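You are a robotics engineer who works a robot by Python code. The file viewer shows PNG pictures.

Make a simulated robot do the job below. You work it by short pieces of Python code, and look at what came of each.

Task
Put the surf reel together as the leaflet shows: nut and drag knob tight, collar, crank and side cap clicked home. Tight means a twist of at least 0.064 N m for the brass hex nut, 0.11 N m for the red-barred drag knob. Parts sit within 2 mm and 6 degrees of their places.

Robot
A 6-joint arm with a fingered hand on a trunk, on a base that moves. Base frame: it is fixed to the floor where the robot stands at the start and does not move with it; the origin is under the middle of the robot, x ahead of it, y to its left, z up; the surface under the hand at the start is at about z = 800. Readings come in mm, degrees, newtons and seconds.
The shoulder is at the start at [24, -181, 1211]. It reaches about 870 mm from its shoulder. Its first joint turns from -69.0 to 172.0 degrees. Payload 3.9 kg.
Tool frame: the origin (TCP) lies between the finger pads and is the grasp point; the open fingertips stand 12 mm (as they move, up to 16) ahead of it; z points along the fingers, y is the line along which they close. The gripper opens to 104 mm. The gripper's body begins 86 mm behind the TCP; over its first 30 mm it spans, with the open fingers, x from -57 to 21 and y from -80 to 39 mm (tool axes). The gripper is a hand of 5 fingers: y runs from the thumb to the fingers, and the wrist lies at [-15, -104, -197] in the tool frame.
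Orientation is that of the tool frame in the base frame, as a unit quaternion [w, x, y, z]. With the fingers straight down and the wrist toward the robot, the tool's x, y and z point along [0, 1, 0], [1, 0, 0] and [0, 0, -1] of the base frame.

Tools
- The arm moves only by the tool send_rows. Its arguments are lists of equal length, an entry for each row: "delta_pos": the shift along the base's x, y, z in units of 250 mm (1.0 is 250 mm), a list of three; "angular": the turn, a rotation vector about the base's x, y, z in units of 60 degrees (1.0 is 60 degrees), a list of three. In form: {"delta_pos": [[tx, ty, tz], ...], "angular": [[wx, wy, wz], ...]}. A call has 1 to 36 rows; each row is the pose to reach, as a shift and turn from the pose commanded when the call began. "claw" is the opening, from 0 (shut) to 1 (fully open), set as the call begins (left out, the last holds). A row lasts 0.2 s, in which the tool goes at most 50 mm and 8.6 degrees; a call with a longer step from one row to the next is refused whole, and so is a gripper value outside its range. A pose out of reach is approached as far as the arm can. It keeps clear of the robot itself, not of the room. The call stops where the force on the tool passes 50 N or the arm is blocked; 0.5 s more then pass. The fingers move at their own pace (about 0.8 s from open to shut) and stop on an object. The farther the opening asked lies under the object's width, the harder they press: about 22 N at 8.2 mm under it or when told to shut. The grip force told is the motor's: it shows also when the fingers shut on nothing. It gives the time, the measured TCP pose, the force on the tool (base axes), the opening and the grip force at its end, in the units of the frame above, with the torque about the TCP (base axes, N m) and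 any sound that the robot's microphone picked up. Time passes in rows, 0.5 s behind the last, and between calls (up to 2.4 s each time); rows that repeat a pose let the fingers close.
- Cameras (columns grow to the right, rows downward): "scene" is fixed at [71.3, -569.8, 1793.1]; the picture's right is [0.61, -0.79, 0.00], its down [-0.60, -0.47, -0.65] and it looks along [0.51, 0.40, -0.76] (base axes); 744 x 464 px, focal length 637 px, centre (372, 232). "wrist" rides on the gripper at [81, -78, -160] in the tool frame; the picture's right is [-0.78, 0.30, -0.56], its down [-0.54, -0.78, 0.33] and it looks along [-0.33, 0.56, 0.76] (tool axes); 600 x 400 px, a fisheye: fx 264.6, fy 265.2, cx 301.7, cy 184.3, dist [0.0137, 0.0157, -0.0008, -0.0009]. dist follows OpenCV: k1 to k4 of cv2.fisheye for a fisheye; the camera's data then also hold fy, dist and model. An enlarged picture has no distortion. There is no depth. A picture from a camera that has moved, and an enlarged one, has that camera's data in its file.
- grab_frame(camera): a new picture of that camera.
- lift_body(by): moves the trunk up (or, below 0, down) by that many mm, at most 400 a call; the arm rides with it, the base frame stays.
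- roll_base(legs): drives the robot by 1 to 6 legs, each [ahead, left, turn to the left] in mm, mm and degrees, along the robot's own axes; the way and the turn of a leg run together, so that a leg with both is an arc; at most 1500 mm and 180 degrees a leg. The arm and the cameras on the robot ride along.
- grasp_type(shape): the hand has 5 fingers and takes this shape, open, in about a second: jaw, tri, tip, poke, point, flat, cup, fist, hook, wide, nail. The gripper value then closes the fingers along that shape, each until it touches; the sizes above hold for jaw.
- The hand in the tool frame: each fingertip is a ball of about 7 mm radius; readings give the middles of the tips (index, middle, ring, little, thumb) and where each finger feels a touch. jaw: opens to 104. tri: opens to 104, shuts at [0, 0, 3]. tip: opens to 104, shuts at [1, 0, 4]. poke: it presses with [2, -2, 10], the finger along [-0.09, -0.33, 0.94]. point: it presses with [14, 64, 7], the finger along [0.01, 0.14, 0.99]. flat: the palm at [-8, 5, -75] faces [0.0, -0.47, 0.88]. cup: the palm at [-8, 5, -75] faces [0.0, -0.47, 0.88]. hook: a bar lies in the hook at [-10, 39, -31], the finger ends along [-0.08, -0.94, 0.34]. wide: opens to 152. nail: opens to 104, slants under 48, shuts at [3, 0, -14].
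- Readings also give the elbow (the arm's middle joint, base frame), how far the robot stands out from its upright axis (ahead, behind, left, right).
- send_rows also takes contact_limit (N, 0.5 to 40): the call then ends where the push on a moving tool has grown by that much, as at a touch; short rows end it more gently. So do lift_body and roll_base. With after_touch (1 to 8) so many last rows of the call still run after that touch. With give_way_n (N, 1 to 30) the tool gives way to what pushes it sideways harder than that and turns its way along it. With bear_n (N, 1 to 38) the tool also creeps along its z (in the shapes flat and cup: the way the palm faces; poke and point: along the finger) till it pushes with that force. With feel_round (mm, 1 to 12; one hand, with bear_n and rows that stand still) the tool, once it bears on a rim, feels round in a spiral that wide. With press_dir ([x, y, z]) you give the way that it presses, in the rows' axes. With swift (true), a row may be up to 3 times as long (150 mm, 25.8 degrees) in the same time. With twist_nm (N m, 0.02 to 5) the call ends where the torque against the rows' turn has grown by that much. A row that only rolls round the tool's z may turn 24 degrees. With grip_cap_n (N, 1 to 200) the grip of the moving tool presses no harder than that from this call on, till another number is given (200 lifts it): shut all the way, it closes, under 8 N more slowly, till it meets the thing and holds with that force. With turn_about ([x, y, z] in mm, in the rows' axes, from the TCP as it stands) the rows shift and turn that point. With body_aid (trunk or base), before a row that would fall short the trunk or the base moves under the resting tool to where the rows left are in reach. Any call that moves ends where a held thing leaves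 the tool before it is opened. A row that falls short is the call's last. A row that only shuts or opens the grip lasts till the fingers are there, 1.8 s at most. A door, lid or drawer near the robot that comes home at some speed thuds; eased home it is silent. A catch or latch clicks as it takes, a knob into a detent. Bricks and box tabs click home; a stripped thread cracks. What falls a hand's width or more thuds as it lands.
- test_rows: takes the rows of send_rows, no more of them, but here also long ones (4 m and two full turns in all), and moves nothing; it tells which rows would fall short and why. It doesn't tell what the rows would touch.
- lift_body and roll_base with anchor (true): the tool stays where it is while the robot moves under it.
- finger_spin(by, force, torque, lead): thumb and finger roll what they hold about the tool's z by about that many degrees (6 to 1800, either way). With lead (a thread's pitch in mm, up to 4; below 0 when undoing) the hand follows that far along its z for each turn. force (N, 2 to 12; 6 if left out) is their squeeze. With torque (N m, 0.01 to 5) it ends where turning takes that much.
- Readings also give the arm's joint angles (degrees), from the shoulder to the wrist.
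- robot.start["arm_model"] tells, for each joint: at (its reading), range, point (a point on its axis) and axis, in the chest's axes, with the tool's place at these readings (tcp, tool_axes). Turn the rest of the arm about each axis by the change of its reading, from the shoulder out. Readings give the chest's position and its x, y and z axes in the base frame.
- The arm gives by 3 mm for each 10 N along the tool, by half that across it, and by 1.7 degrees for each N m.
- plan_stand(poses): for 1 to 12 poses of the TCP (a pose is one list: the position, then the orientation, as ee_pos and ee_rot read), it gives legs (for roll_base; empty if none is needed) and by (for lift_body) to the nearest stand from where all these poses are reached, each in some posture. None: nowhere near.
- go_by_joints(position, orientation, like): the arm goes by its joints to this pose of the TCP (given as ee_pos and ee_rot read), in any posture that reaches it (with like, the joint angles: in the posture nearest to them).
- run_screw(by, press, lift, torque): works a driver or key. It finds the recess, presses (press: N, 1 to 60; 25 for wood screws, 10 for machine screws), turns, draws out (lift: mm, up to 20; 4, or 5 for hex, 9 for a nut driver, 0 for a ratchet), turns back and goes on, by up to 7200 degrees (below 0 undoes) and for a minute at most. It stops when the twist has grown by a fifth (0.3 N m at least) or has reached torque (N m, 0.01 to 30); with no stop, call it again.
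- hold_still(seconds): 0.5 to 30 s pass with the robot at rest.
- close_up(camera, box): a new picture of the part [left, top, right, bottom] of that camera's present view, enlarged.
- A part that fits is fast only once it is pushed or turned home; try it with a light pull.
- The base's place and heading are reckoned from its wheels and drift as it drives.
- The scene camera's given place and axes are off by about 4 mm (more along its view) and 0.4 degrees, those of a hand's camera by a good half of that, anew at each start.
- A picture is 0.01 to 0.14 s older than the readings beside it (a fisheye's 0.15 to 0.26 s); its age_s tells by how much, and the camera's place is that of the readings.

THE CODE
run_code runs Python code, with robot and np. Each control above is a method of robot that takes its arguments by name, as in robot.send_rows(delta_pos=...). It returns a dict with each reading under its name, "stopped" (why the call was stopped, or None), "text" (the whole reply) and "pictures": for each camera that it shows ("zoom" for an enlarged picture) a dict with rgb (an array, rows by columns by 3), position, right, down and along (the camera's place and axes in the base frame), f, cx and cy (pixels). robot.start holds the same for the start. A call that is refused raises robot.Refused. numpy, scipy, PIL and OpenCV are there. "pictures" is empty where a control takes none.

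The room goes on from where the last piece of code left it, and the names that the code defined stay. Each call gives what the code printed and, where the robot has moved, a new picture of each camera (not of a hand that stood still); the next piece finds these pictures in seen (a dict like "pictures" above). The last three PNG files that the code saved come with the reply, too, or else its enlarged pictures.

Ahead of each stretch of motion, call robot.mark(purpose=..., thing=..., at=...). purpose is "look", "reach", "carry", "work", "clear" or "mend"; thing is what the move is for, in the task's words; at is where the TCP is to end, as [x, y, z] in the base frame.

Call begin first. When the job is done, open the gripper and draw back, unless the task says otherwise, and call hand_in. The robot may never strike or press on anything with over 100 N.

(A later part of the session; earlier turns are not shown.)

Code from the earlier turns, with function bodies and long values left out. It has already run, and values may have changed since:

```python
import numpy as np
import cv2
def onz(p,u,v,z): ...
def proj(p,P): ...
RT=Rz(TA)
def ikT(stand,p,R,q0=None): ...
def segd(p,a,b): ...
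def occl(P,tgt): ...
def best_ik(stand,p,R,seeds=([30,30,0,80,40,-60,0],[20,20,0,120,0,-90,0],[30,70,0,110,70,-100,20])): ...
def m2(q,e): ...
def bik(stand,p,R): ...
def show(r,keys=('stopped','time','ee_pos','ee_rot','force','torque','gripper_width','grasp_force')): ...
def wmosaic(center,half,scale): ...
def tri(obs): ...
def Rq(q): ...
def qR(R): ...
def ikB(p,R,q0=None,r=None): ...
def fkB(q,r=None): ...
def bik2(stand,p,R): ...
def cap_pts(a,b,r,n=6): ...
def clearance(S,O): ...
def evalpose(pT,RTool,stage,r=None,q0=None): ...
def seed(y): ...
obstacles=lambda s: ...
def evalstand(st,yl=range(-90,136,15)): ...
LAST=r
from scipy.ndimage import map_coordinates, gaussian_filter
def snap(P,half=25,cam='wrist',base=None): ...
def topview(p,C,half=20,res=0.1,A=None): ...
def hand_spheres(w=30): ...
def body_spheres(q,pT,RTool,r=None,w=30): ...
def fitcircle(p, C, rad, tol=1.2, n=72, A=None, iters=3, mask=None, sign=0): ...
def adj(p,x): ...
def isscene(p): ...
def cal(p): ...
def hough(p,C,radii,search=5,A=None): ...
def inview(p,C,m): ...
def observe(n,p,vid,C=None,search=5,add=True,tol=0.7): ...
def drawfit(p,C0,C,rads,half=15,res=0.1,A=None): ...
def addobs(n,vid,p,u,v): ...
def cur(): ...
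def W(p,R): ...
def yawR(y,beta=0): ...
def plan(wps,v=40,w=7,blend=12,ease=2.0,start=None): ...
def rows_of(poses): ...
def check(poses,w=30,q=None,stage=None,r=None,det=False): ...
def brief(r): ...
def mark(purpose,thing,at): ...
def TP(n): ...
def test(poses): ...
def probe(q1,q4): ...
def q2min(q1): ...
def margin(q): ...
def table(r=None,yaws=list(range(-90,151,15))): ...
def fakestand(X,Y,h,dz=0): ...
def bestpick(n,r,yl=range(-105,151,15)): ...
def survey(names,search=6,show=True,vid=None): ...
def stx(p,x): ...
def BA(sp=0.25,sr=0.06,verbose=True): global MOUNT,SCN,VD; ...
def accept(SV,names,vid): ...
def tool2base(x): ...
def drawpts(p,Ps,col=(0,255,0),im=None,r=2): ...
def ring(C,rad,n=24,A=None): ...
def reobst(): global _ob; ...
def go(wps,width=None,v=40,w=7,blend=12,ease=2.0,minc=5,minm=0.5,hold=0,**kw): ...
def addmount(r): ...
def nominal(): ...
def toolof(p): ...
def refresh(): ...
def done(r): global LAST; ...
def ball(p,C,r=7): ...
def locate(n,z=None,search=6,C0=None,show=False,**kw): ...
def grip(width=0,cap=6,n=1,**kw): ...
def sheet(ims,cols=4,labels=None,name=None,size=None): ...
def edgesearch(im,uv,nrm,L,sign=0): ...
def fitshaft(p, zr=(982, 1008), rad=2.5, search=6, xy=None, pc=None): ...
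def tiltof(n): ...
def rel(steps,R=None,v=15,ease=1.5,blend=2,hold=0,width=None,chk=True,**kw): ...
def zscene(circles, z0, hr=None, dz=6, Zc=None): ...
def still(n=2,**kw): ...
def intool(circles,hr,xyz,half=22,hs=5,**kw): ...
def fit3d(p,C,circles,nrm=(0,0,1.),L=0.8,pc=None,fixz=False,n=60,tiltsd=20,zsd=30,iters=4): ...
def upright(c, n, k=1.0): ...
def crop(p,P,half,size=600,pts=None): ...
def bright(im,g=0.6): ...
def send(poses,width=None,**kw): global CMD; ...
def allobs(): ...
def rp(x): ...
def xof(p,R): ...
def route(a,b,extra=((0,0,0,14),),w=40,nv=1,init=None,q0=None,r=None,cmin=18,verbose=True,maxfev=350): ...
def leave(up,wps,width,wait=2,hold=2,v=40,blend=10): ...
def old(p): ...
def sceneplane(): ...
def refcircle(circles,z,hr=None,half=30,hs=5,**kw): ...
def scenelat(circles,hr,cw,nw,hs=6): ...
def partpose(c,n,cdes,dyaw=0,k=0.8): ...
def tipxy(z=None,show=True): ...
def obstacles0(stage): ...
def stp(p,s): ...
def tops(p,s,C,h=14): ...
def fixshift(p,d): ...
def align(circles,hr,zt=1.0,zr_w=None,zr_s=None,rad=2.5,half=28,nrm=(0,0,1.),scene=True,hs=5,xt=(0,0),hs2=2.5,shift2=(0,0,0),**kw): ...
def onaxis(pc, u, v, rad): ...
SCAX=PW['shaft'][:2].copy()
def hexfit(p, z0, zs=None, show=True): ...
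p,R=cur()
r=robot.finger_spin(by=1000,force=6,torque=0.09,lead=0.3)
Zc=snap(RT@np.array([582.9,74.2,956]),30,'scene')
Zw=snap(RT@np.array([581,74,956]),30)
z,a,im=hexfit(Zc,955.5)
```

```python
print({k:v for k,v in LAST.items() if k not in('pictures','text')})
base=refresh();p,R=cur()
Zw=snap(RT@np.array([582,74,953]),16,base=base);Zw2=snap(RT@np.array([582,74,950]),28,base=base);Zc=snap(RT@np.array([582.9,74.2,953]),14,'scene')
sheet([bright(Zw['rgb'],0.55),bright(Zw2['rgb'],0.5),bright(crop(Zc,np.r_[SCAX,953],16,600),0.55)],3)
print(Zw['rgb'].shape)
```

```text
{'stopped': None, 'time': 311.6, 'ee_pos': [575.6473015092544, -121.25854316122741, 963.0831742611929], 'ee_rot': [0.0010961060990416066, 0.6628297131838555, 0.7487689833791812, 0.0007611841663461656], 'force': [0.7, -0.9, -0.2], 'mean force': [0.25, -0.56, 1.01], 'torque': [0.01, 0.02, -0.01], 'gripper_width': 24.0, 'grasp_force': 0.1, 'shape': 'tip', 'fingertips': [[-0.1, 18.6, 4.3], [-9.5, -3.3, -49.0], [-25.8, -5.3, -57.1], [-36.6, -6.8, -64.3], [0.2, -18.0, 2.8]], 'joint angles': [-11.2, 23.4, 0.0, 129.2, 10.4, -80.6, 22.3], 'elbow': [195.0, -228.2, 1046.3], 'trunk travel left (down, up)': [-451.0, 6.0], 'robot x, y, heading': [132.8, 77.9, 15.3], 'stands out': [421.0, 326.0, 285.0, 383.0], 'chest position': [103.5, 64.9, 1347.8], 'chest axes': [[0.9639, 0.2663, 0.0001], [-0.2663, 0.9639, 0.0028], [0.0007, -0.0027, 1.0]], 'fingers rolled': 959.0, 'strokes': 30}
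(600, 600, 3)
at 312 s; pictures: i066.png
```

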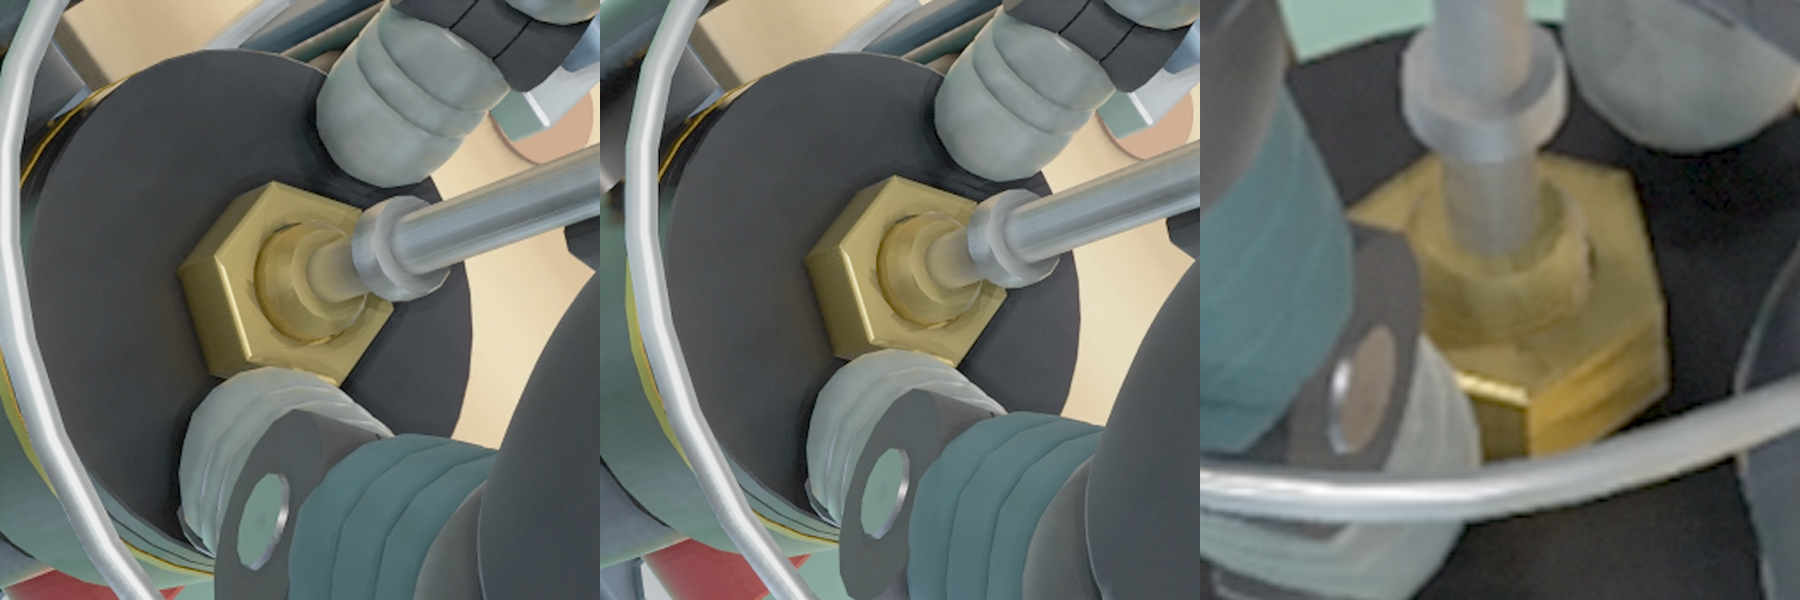

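```python
from scipy.optimize import least_squares
pc=cal(Zw)
C0=hough(pc,RT@np.array([582,74,947.7]),[23.25],5)
c,n,inl,o=fit3d(Zw,C0,[(23.25,0)],tiltsd=0.3,zsd=3);print(RT.T@c,inl,tiltof(n))
p,R=cur();print('hub in tool',R.T@(RT.T@c-p))
top=np.array([(273,181),(215,256),(251,358),(341,386),(393,310)],float);bot=np.array([(179,269),(212,378)],float)
def model(x):
    a=np.radians(x[0]+60*np.arange(5));V=np.c_[x[3]*np.cos(a),x[3]*np.sin(a),0*a]@RT.T+c+np.r_[x[4:6],0]
    return proj(pc,V+[0,0,x[1]]),proj(pc,V[1:3]+[0,0,x[2]])
best=min((least_squares(lambda x:np.r_[(model(x)[0]-top).ravel(),(model(x)[1]-bot).ravel(),x[4:6]*30],[a,8,1,9.15,0,0]) for a in range(0,360,30)),key=lambda s:s.cost)
print(best.x.round(2),best.fun.round(1))
sheet([bright(o,0.6)])
```

```text
[579.55987295  74.25995165 948.8760677 ] 0.5833333333333334 [-0.1  0.1]
hub in tool [ 2.23189853 -3.48627949 14.19670589]
[ 7.046e+01  7.650e+00  1.120e+00  9.320e+00 -2.000e-02 -3.000e-02] [ 0.5  0.1  0.1 -0.1 -1.9  3.  -0.2 -0.5  1.6 -2.  -0.4  1.5 -0.6 -4.9
 -0.7 -0.9]
at 312 s; pictures: i067.png
```

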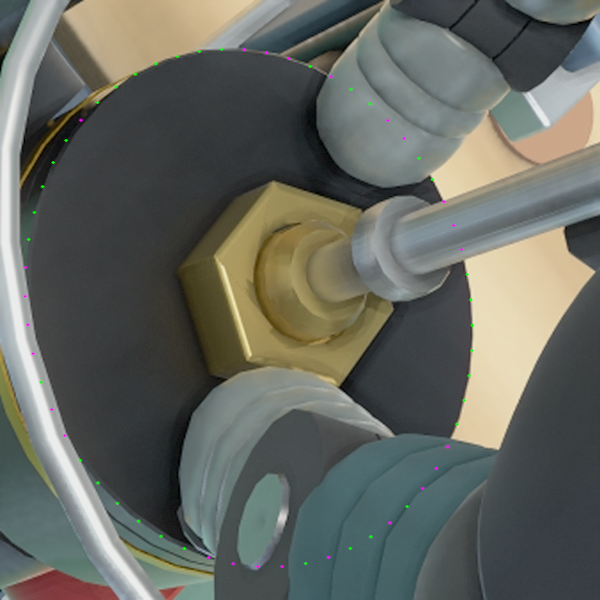

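```python
big=cv2.resize(bright(Zw['rgb'],0.45),(1500,1500),interpolation=cv2.INTER_CUBIC)
sheet([big])
```

```text
at 312 s; pictures: i068.png
```

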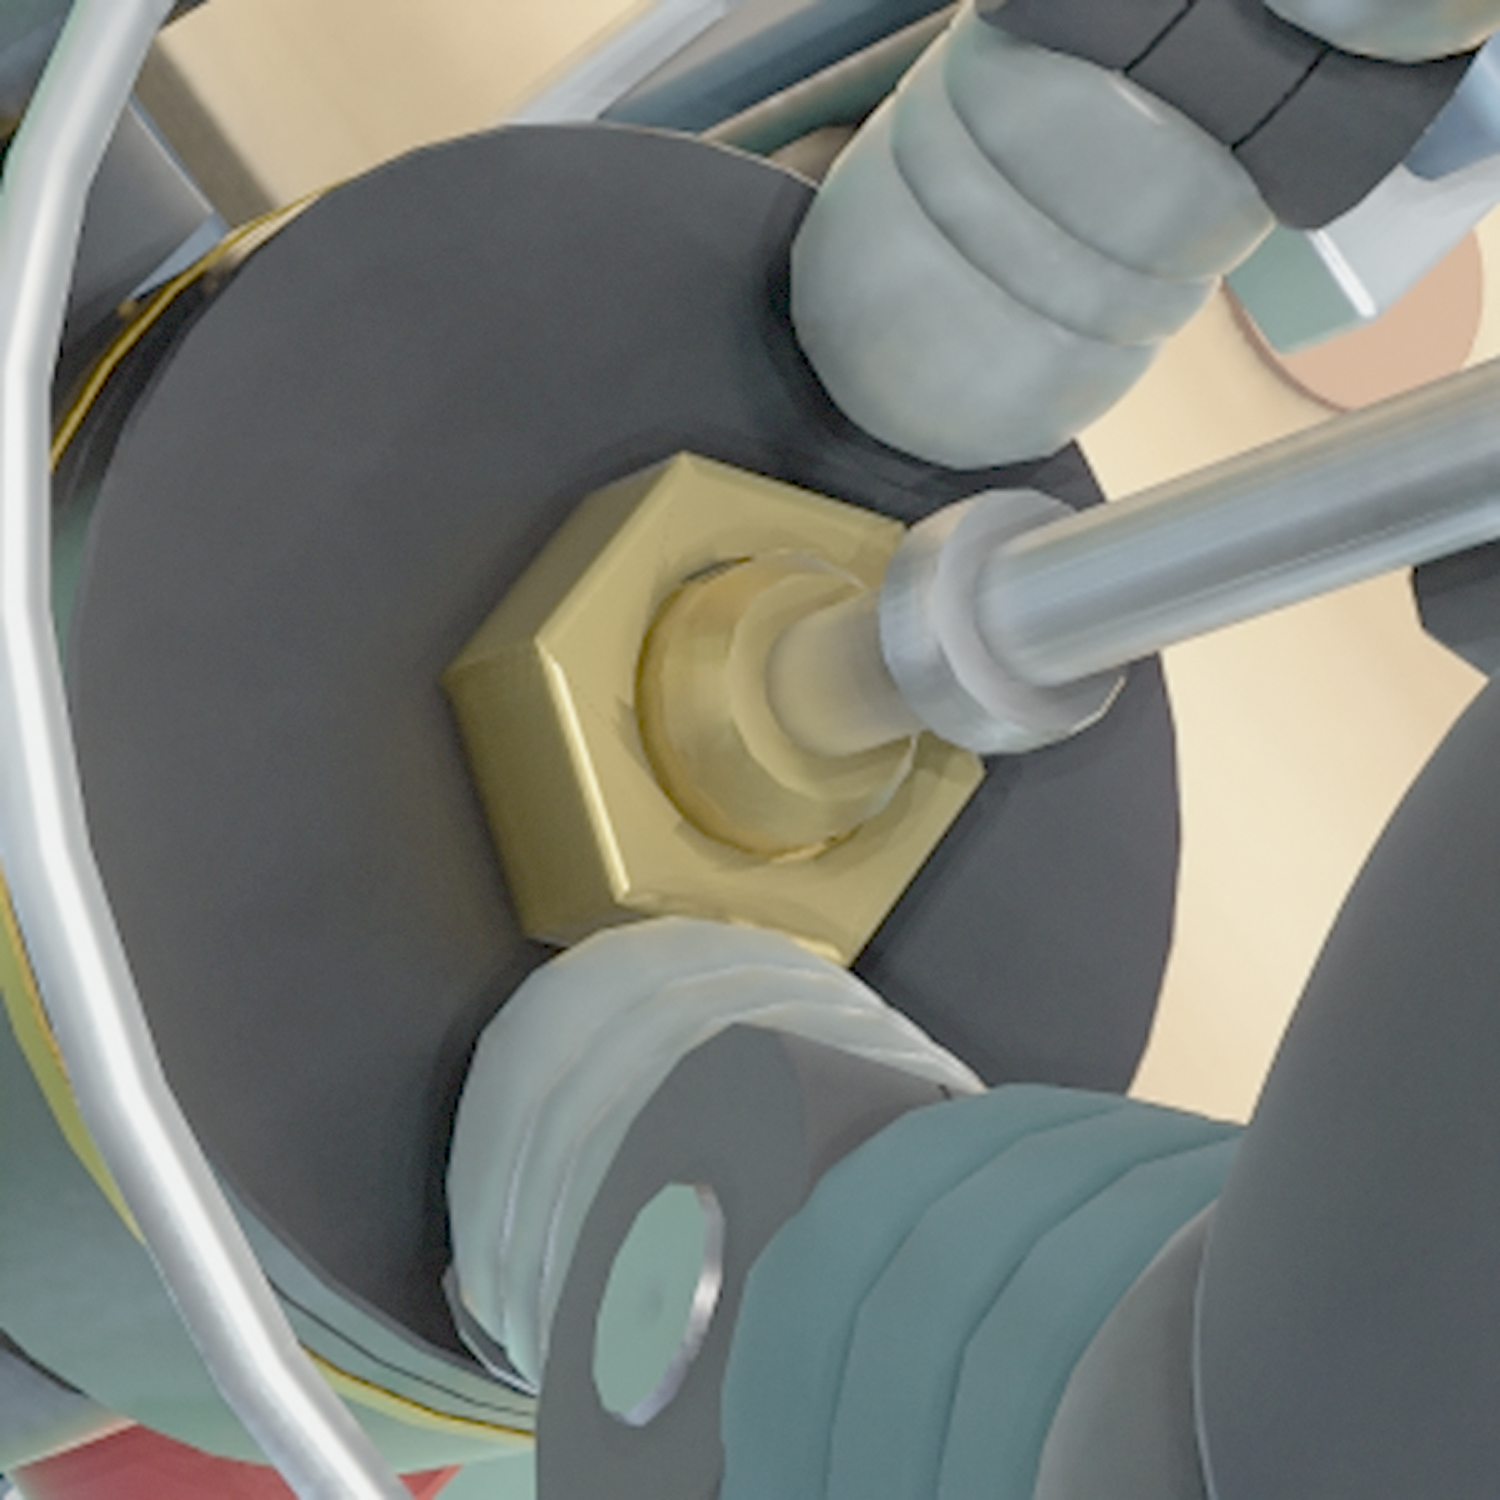

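```python
rim=np.array([(72,650),(85,550),(122,435),(185,325),(250,250),(410,155),(505,125),(600,122),(700,137),(800,178),(1077,442),(1163,660),(1181,840),(1170,970),(1133,1090),(250,1215),(330,1298),(430,1350)])/2.5
top=np.array([(683,450),(538,640),(625,897),(850,966),(986,772)])/2.5;bot=np.array([(443,678),(528,940)])/2.5
def res(x):
    z=947.7;P=np.array([onz(pc,u,v,z) for u,v in rim]);cc=RT@np.r_[x[0],x[1],z]
    a=np.radians(x[3]+60*np.arange(5));V=np.c_[x[6]*np.cos(a),x[6]*np.sin(a),0*a]@RT.T+cc
    return np.r_[(np.linalg.norm((P-cc)[:,:2],axis=1)-x[2])*10,(proj(pc,V+[0,0,x[4]])-top).ravel(),(proj(pc,V[1:3]+[0,0,x[5]])-bot).ravel()]
s=least_squares(res,[580,74,23,70,7,0,9.2]);print(s.x.round(2),s.fun.round(1))
print('hub centre in tool',R.T@(np.r_[s.x[:2],947.7]-p))
```

```text
[580.31  73.96  23.43  70.45   7.63   0.83   9.4 ] [-1.6 -0.5 -0.   0.2  0.6 -0.9  1.1  0.6  0.9 -0.5 -0.5 -0.3 -0.7  0.5
  0.1  0.7  2.2 -1.9  0.3  1.  -0.1 -0.1 -0.9  2.4  0.9 -0.6  0.5 -0.7
  0.2 -0.2 -1.  -2.3]
hub centre in tool [ 1.63090243 -2.95297712 15.37454069]
at 312 s; pictures: none, as the robot has not moved
```

```python
p,R=cur()
mark('work','brass hex nut',[p[0],p[1],961])
r=robot.send_rows(delta_pos=[[0,0,-k*1.0/250] for k in (0.7,1.3,1.8,2.3,2.6,2.6,2.6)],angular=[[0,0,0]]*7,contact_limit=2.0);done(r)
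def nutstate():
    base=refresh();p,R=cur();Zw=snap(RT@np.array([582,74,953]),28,base=base);pc=cal(Zw)
    Zc=snap(RT@np.array([582.9,74.2,956]),30,'scene')
    nutstate.Zw=Zw;nutstate.Zc=Zc;print(p.round(1))
    sheet([bright(Zc['rgb'],0.7),bright(Zw['rgb'],0.55)],2)
nutstate()
```

```text
t 313.3 stop: stopped in row 6: the force on the tool changed by as much as was asked; the commanded pose now lies on the row's line, as far along as the tool got | T [582.3  72.7 962.2] yaw 26.2 tilt [0.3 0. ] F [-0.2 -0.5  0.4] M [-0.02, -0.04, -0.02] w 21.8 g 0.1 idx [-0.7 17.   4.7] thb [ -0.4 -18.5   2.4]
    joints allow a turn about the tool's z of : [30.0, -110.0]
    stopped in row 6 : the force on the tool changed by as much as was asked; the commanded pose now lies on the row's line, as far along as the tool got
[581.7  73.8 962.7]
at 313 s; pictures: scene, wrist, i069.png
```

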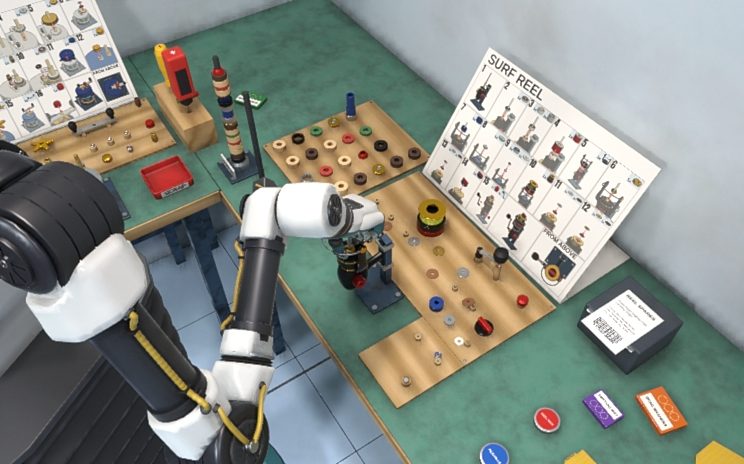

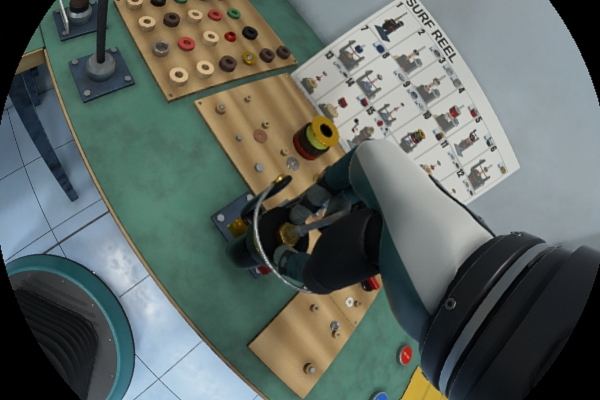

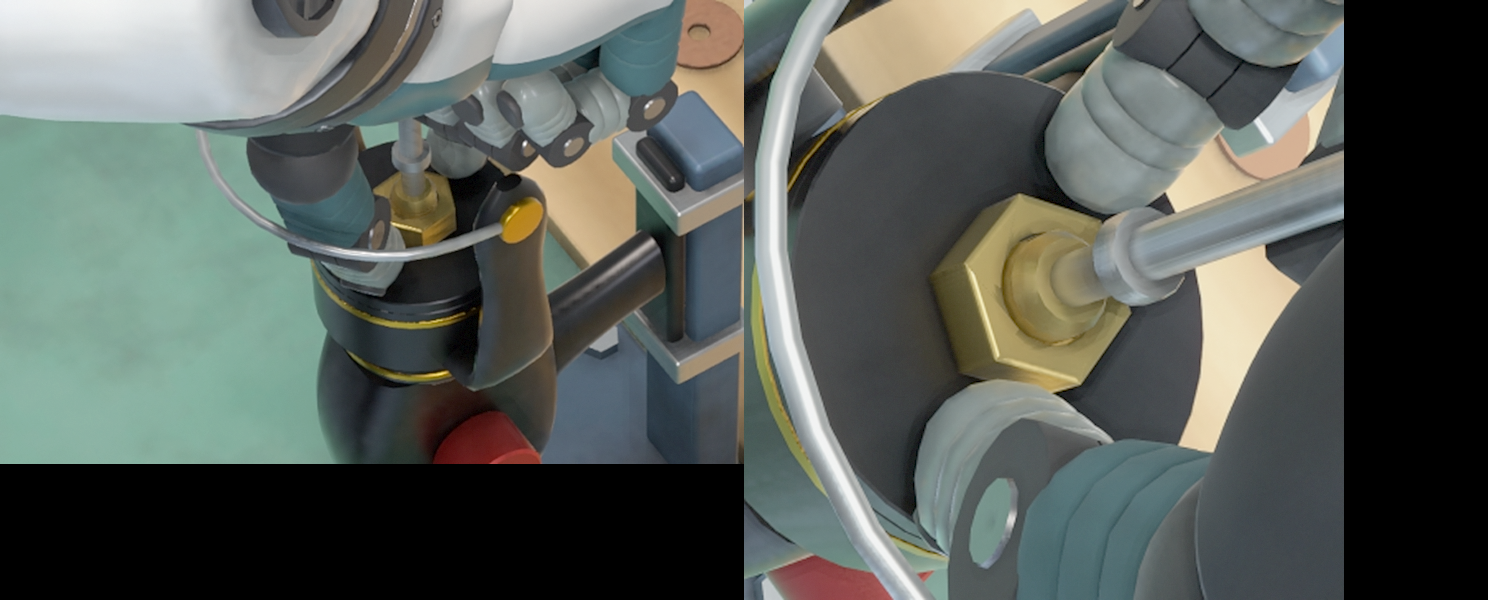

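```python
r=robot.finger_spin(by=300,force=6,torque=0.09,lead=0.75);done(r);print(r['text'][-200:])
nutstate()
z,a,im=hexfit(nutstate.Zc,955.5)
```

```text
t 335.7 stop: None | T [582.2  72.6 962.3] yaw 26.1 tilt [0.3 0. ] F [ 0.3 -0.1  0.9] M [-0.01, 0.01, -0.04] w 18.3 g 0.0 idx [ 5.8 16.   4.7] thb [ -5.6 -16.3   3.2]
    mean force : [0.96, -0.2, 1.05]
    touch : [[9.4, 17.4, 12.4], None, None, None, None]
    fingers rolled : 300.0
    strokes : 10
ands out: [418.0, 326.0, 285.0, 381.0]
chest position: [103.5, 65.0, 1347.8]
chest axes: [[0.9639, 0.2662, 0.0001], [-0.2662, 0.9639, 0.0027], [0.0007, -0.0026, 1.0]]
fingers rolled: 300.0
strokes: 10
[581.6  73.7 962.8]
nut top 955.3 corner at 12 deg
at 336 s; pictures: scene, wrist, i070.png
```

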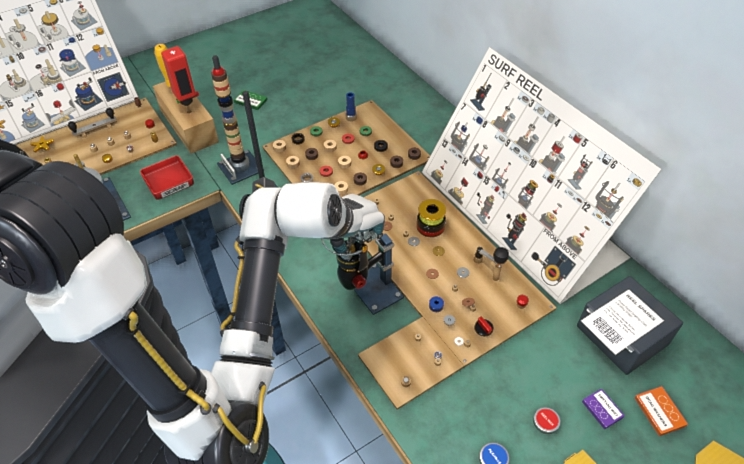

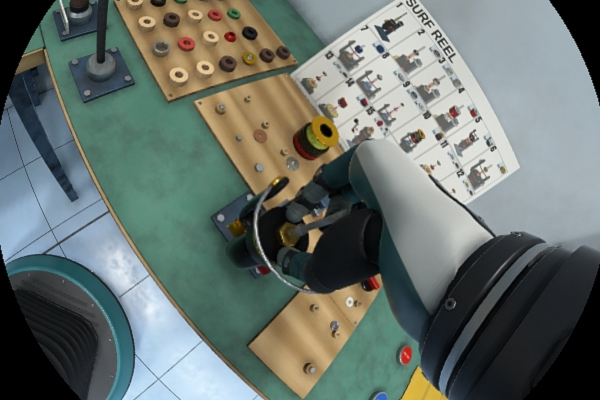

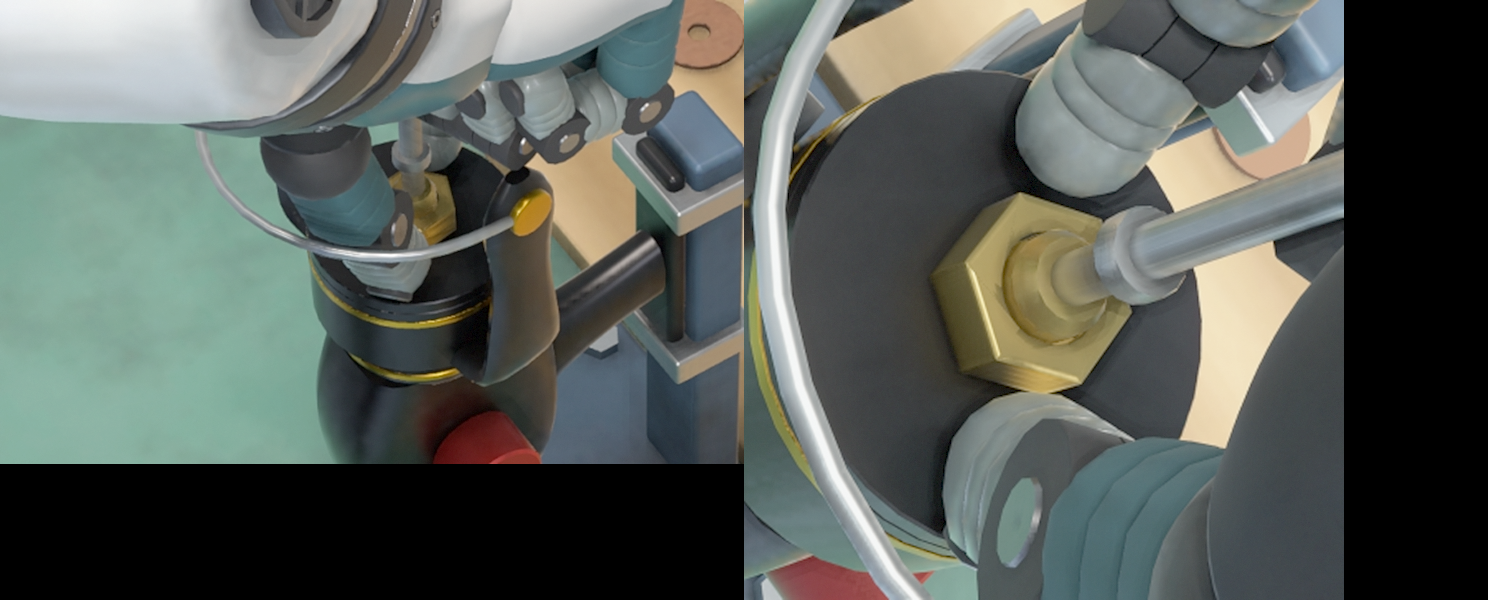

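```python
r=grip(0,15,n=1);
r=still(3);print(r['torque'],r['touch'],r['grasp_force'])
nutstate()
```

```text
t 337.0 stop: None | T [583.2  74.6 964.6] yaw 26.1 tilt [0.6 0.1] F [1.  1.4 5.4] M [0.12, -0.05, 0.09] w 8.8 g 14.7 idx [1.9 6.5 3. ] thb [-0.5 -7.7  1.4]
    mean force : [1.01, -0.4, 3.0]
    touch : [[-0.8, 8.3, 8.8], [-2.9, 0.4, -36.0], None, None, [2.2, -8.0, 7.5]]
    joints allow a turn about the tool's z of : [30.0, -110.0]
t 337.8 stop: None | T [583.4  74.8 964.5] yaw 26.2 tilt [0.5 0.4] F [0.7 0.9 5.1] M [0.17, -0.07, 0.05] w 8.4 g 14.7 idx [1.1 7.  2.4] thb [-0.5 -7.7  1.4]
    mean force : [2.21, 0.44, 4.69]
    touch : [[-1.9, 7.3, 9.1], [-2.0, -0.4, -39.5], None, None, [1.1, -7.4, 6.8]]
    joints allow a turn about the tool's z of : [30.0, -110.0]
[0.17, -0.07, 0.05] [[-1.9, 7.3, 9.1], [-2.0, -0.4, -39.5], None, None, [1.1, -7.4, 6.8]] 14.7
[583.6  75.6 966.3]
at 338 s; pictures: scene, wrist, i071.png
```

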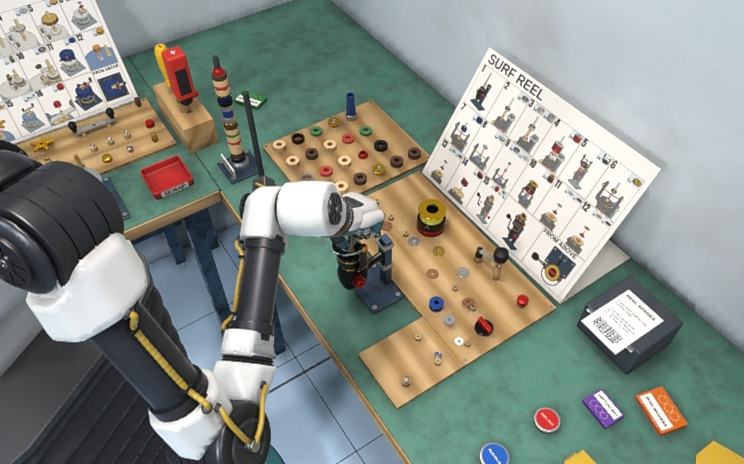

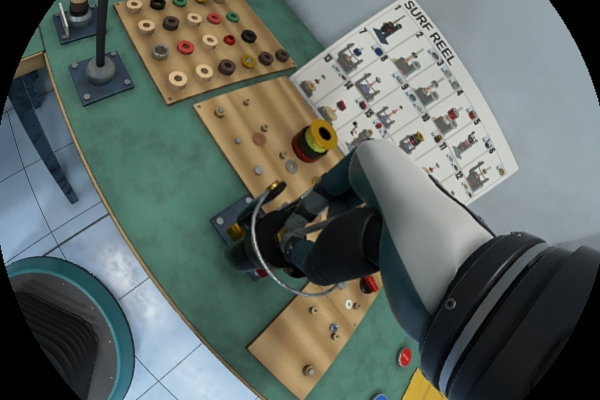

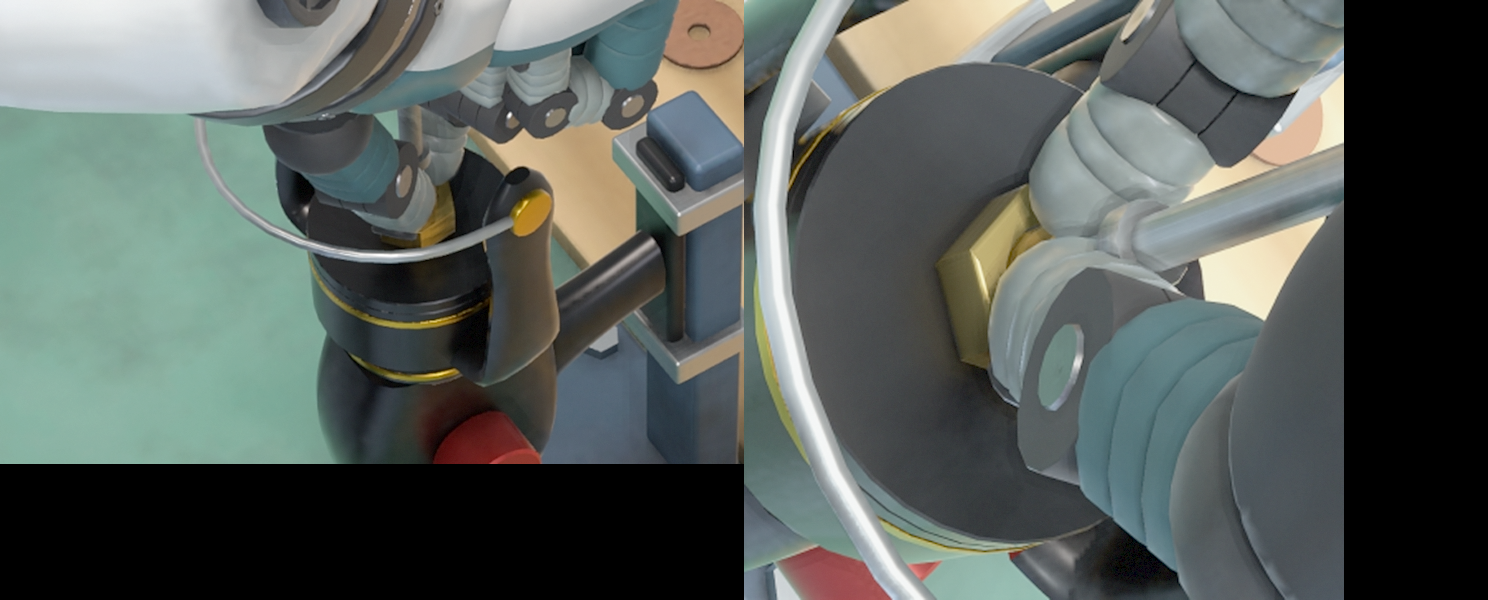

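```python
mark('mend','brass hex nut',[582.3,73,961.5])
r=grip(21,6,n=2)
r=still(4,bear_n=4)
nutstate()
```

```text
t 339.6 stop: None | T [583.5  74.9 964.3] yaw 26.2 tilt [0.5 0.4] F [-0.2 -0.6  0.7] M [0.02, -0.01, 0.02] w 21.7 g 0.1 idx [-0.7 16.5  4.1] thb [  0.  -17.    2.8]
    mean force : [-0.17, -0.77, 0.59]
    joints allow a turn about the tool's z of : [30.0, -110.0]
t 340.6 stop: None | T [583.5  74.7 962.1] yaw 26.1 tilt [0.3 0.2] F [-0.4 -1.1  6.2] M [0.05, 0.14, -0.01] w 21.8 g 0.1 idx [-0.7 16.5  4.1] thb [  0.  -17.    2.8]
    mean force : [0.04, -0.4, 1.93]
    touch : [[3.1, 18.9, 11.7], [-3.0, -2.3, -44.4], None, None, [3.6, -21.3, 12.5]]
    joints allow a turn about the tool's z of : [30.0, -110.0]
[583.9  76.7 962.2]
at 341 s; pictures: scene, wrist, i072.png
```

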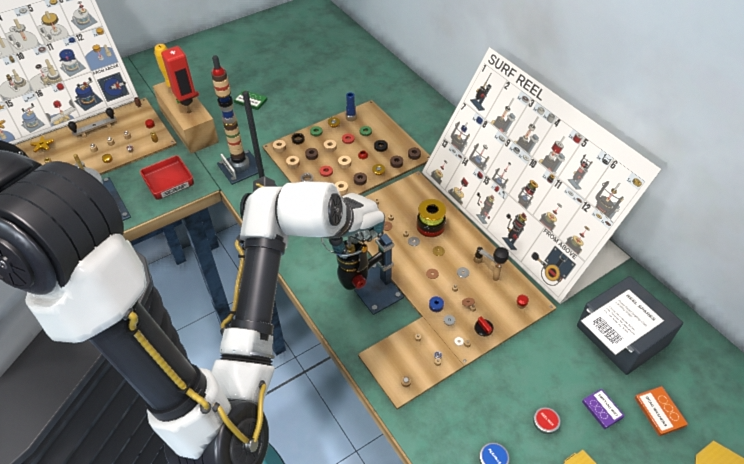

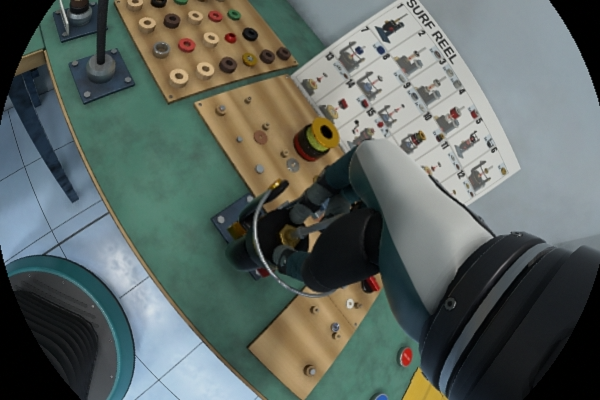

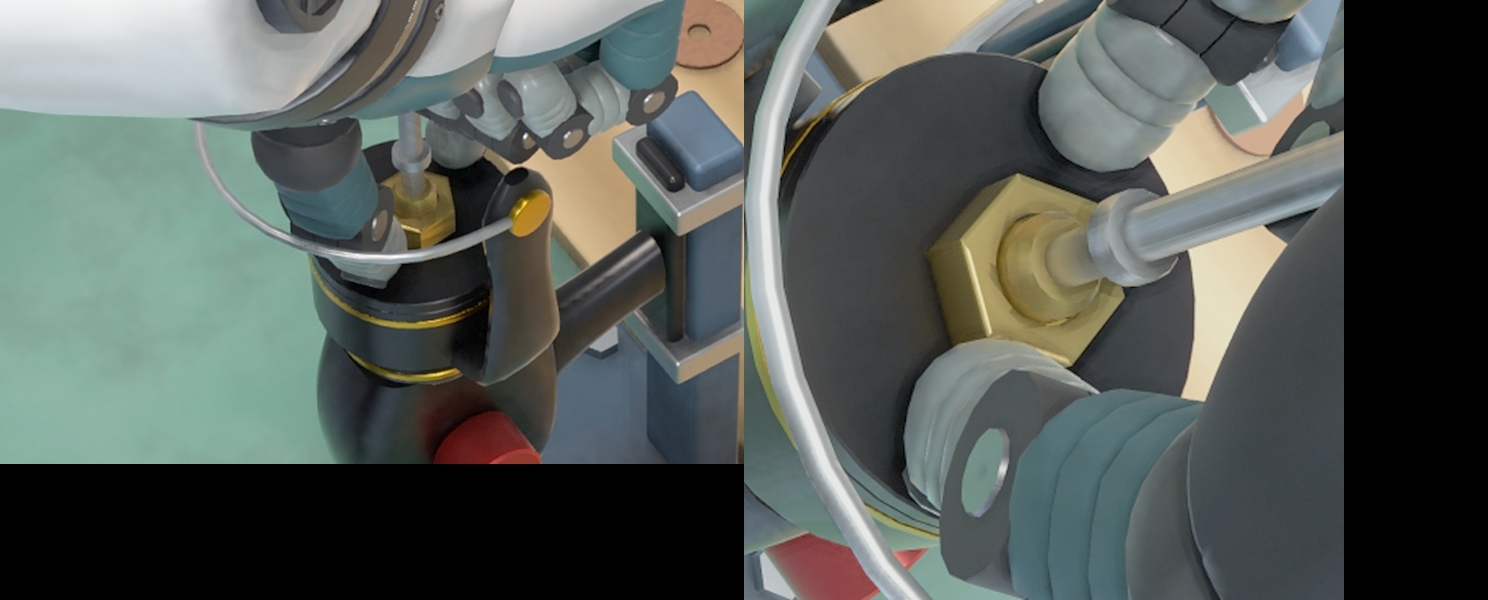

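```python
r=still(4,claw=0,grip_cap_n=6,bear_n=6)
nutstate()
```

```text
t 341.9 stop: None | T [583.2  74.3 962.2] yaw 26.2 tilt [0.2 0.3] F [ 0.4 -0.8  6.1] M [0.08, 0.02, 0.02] w 11.6 g 5.9 idx [ 1.4 12.4  3.9] thb [  0.5 -15.3   3.1]
    mean force : [0.15, -0.48, 5.77]
    touch : [[0.5, 9.4, 7.4], [-2.8, 1.7, -33.5], None, None, [0.8, -10.4, 5.9]]
    joints allow a turn about the tool's z of : [30.0, -110.0]
[583.6  76.4 962.2]
at 342 s; pictures: scene, wrist, i073.png
```

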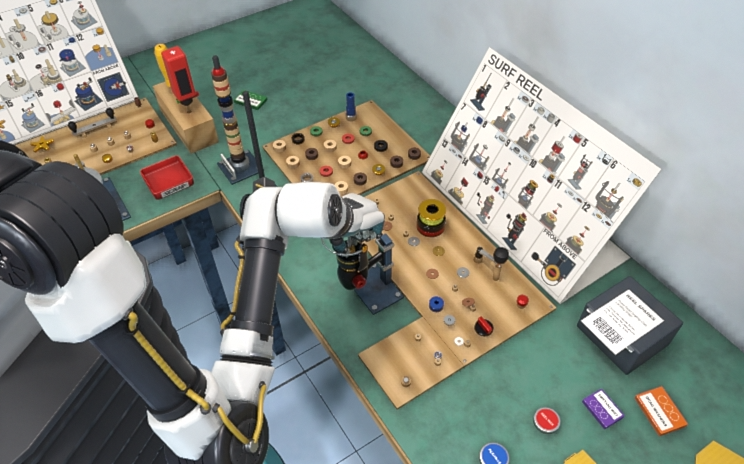

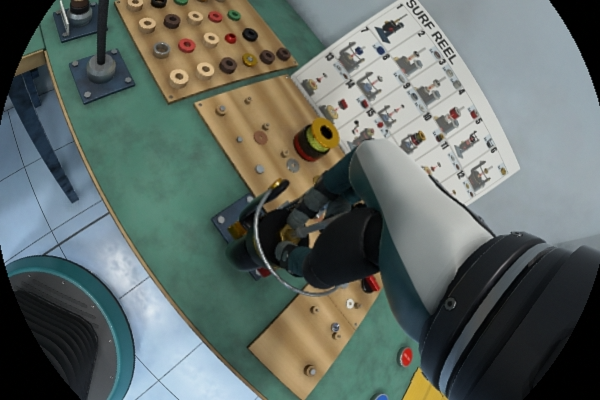

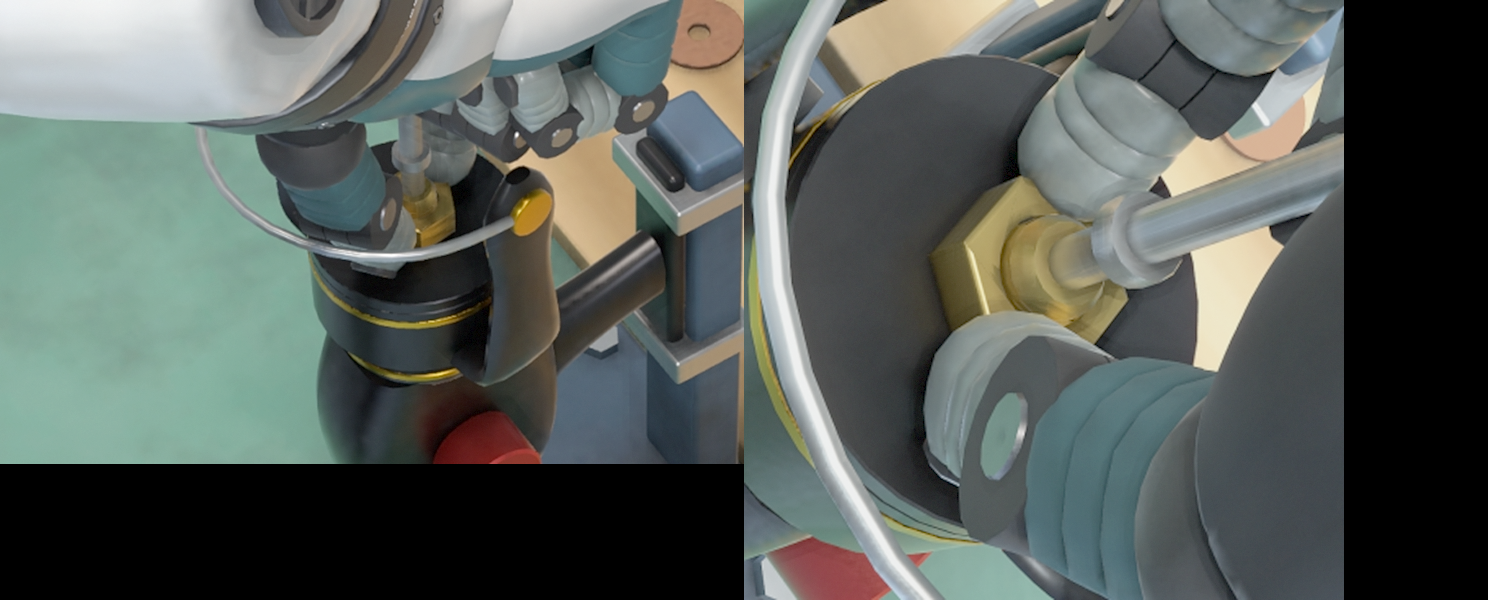

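```python
p,R=cur();mark('work','brass hex nut',p)
off=(RT@R@np.array([0.5,-1.5,0])).tolist()
angs=np.arange(1,11)*1.5
r=robot.send_rows(delta_pos=[[0,0,0]]*len(angs),angular=[[0,0,-a/60] for a in angs],turn_about=off,bear_n=6,twist_nm=0.085);done(r)
nutstate()
```

```text
t 346.0 stop: stopped in row 10: the torque grew by the amount asked; the commanded pose is now the measured one | T [583.1  74.4 962.6] yaw 12.4 tilt [0.2 0.4] F [ 0.  -0.4  3.3] M [0.08, 0.03, 0.08] w 11.7 g 4.9 idx [ 1.4 12.4  3.9] thb [  0.5 -15.3   3.1]
    touch : [[-0.9, 7.9, 6.1], [-2.3, 0.5, -39.8], None, None, [0.8, -10.2, 6.0]]
    joints allow a turn about the tool's z of : [20.0, -130.0]
    stopped in row 10 : the torque grew by the amount asked; the commanded pose is now the measured one
[582.9  75.2 963.3]
at 346 s; pictures: scene, wrist, i074.png
```

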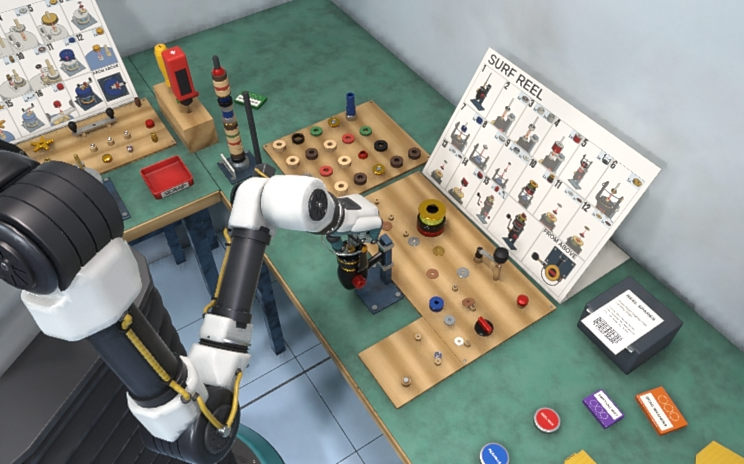

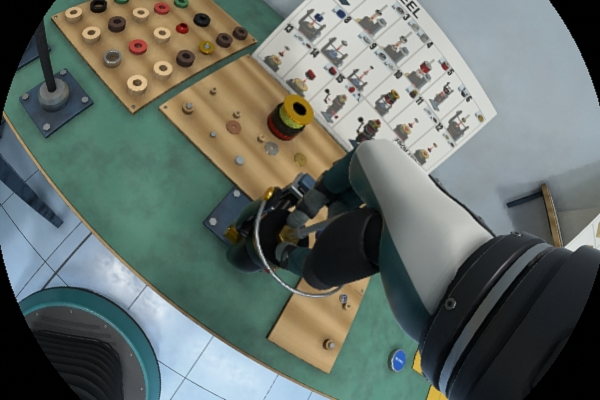

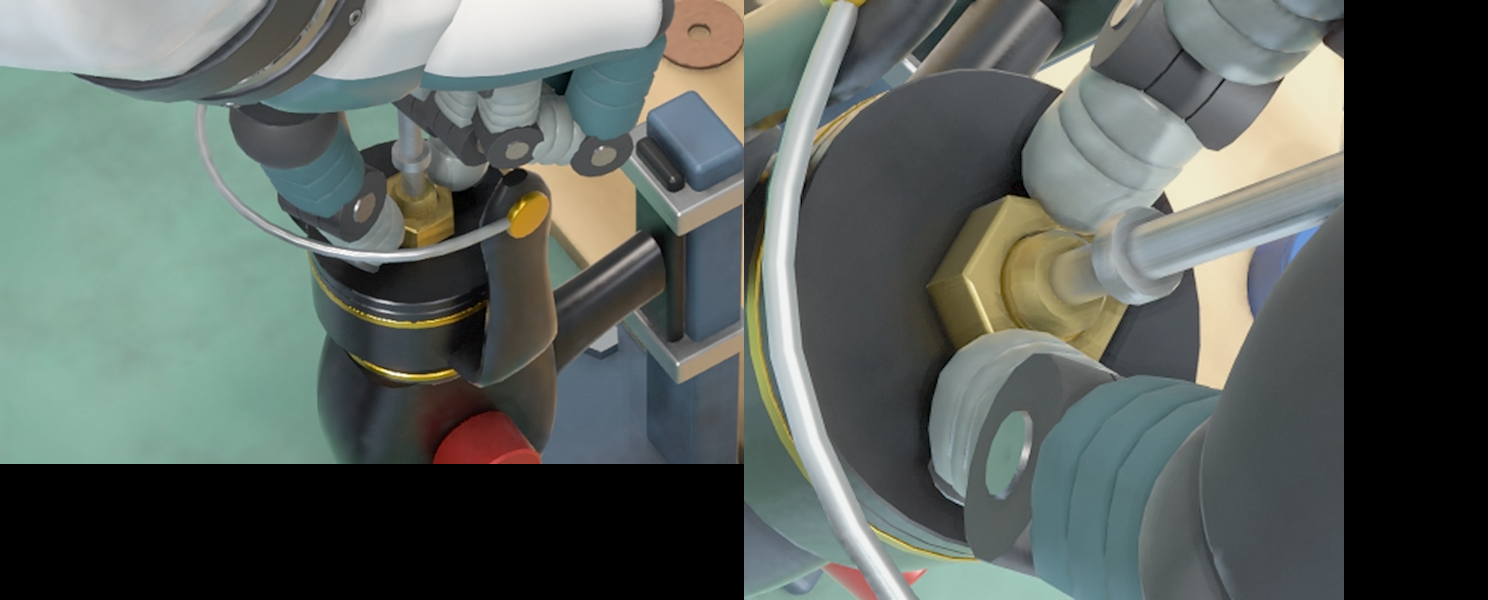

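```python
def nutang(Zc,z=955.4):
    pc=cal(Zc);im=gaussian_filter(Zc['rgb'].astype(float),(0.8,0.8,0));return hexfit(Zc,z)
z,a,im0=hexfit(nutstate.Zc,955.5)
p,R=cur();off=(RT@R@np.array([0.5,-1.5,0])).tolist()
angs=np.r_[np.arange(1,6)*1.0]
kw=dict(delta_pos=[[0,0,0]]*len(angs),angular=[[0,0,-a/60] for a in angs])
print(robot.test_rows(**kw)['text'].split('\n')[0])
r=robot.send_rows(**kw,turn_about=off,bear_n=6,twist_nm=0.035);done(r)
nutstate();z,a,im1=hexfit(nutstate.Zc,955.5);sheet([im0,im1],2)
```

```text
nut top 951.5 corner at 44 deg
every row is in reach
t 347.3 stop: None | T [583.   74.3 962.4] yaw 7.5 tilt [0.6 0.5] F [-1.9 -0.2  5.1] M [0.06, 0.07, 0.09] w 10.4 g 6.0 idx [ 1.4 12.4  3.9] thb [  0.5 -15.3   3.1]
    touch : [[0.0, 7.9, 6.3], [-1.8, -0.2, -39.0], None, None, [0.5, -11.3, 5.8]]
    joints allow a turn about the tool's z of : [20.0, -130.0]
[582.2  75.  962.1]
nut top 954.9 corner at 48 deg
at 347 s; pictures: scene, wrist, i075.png, i076.png
```

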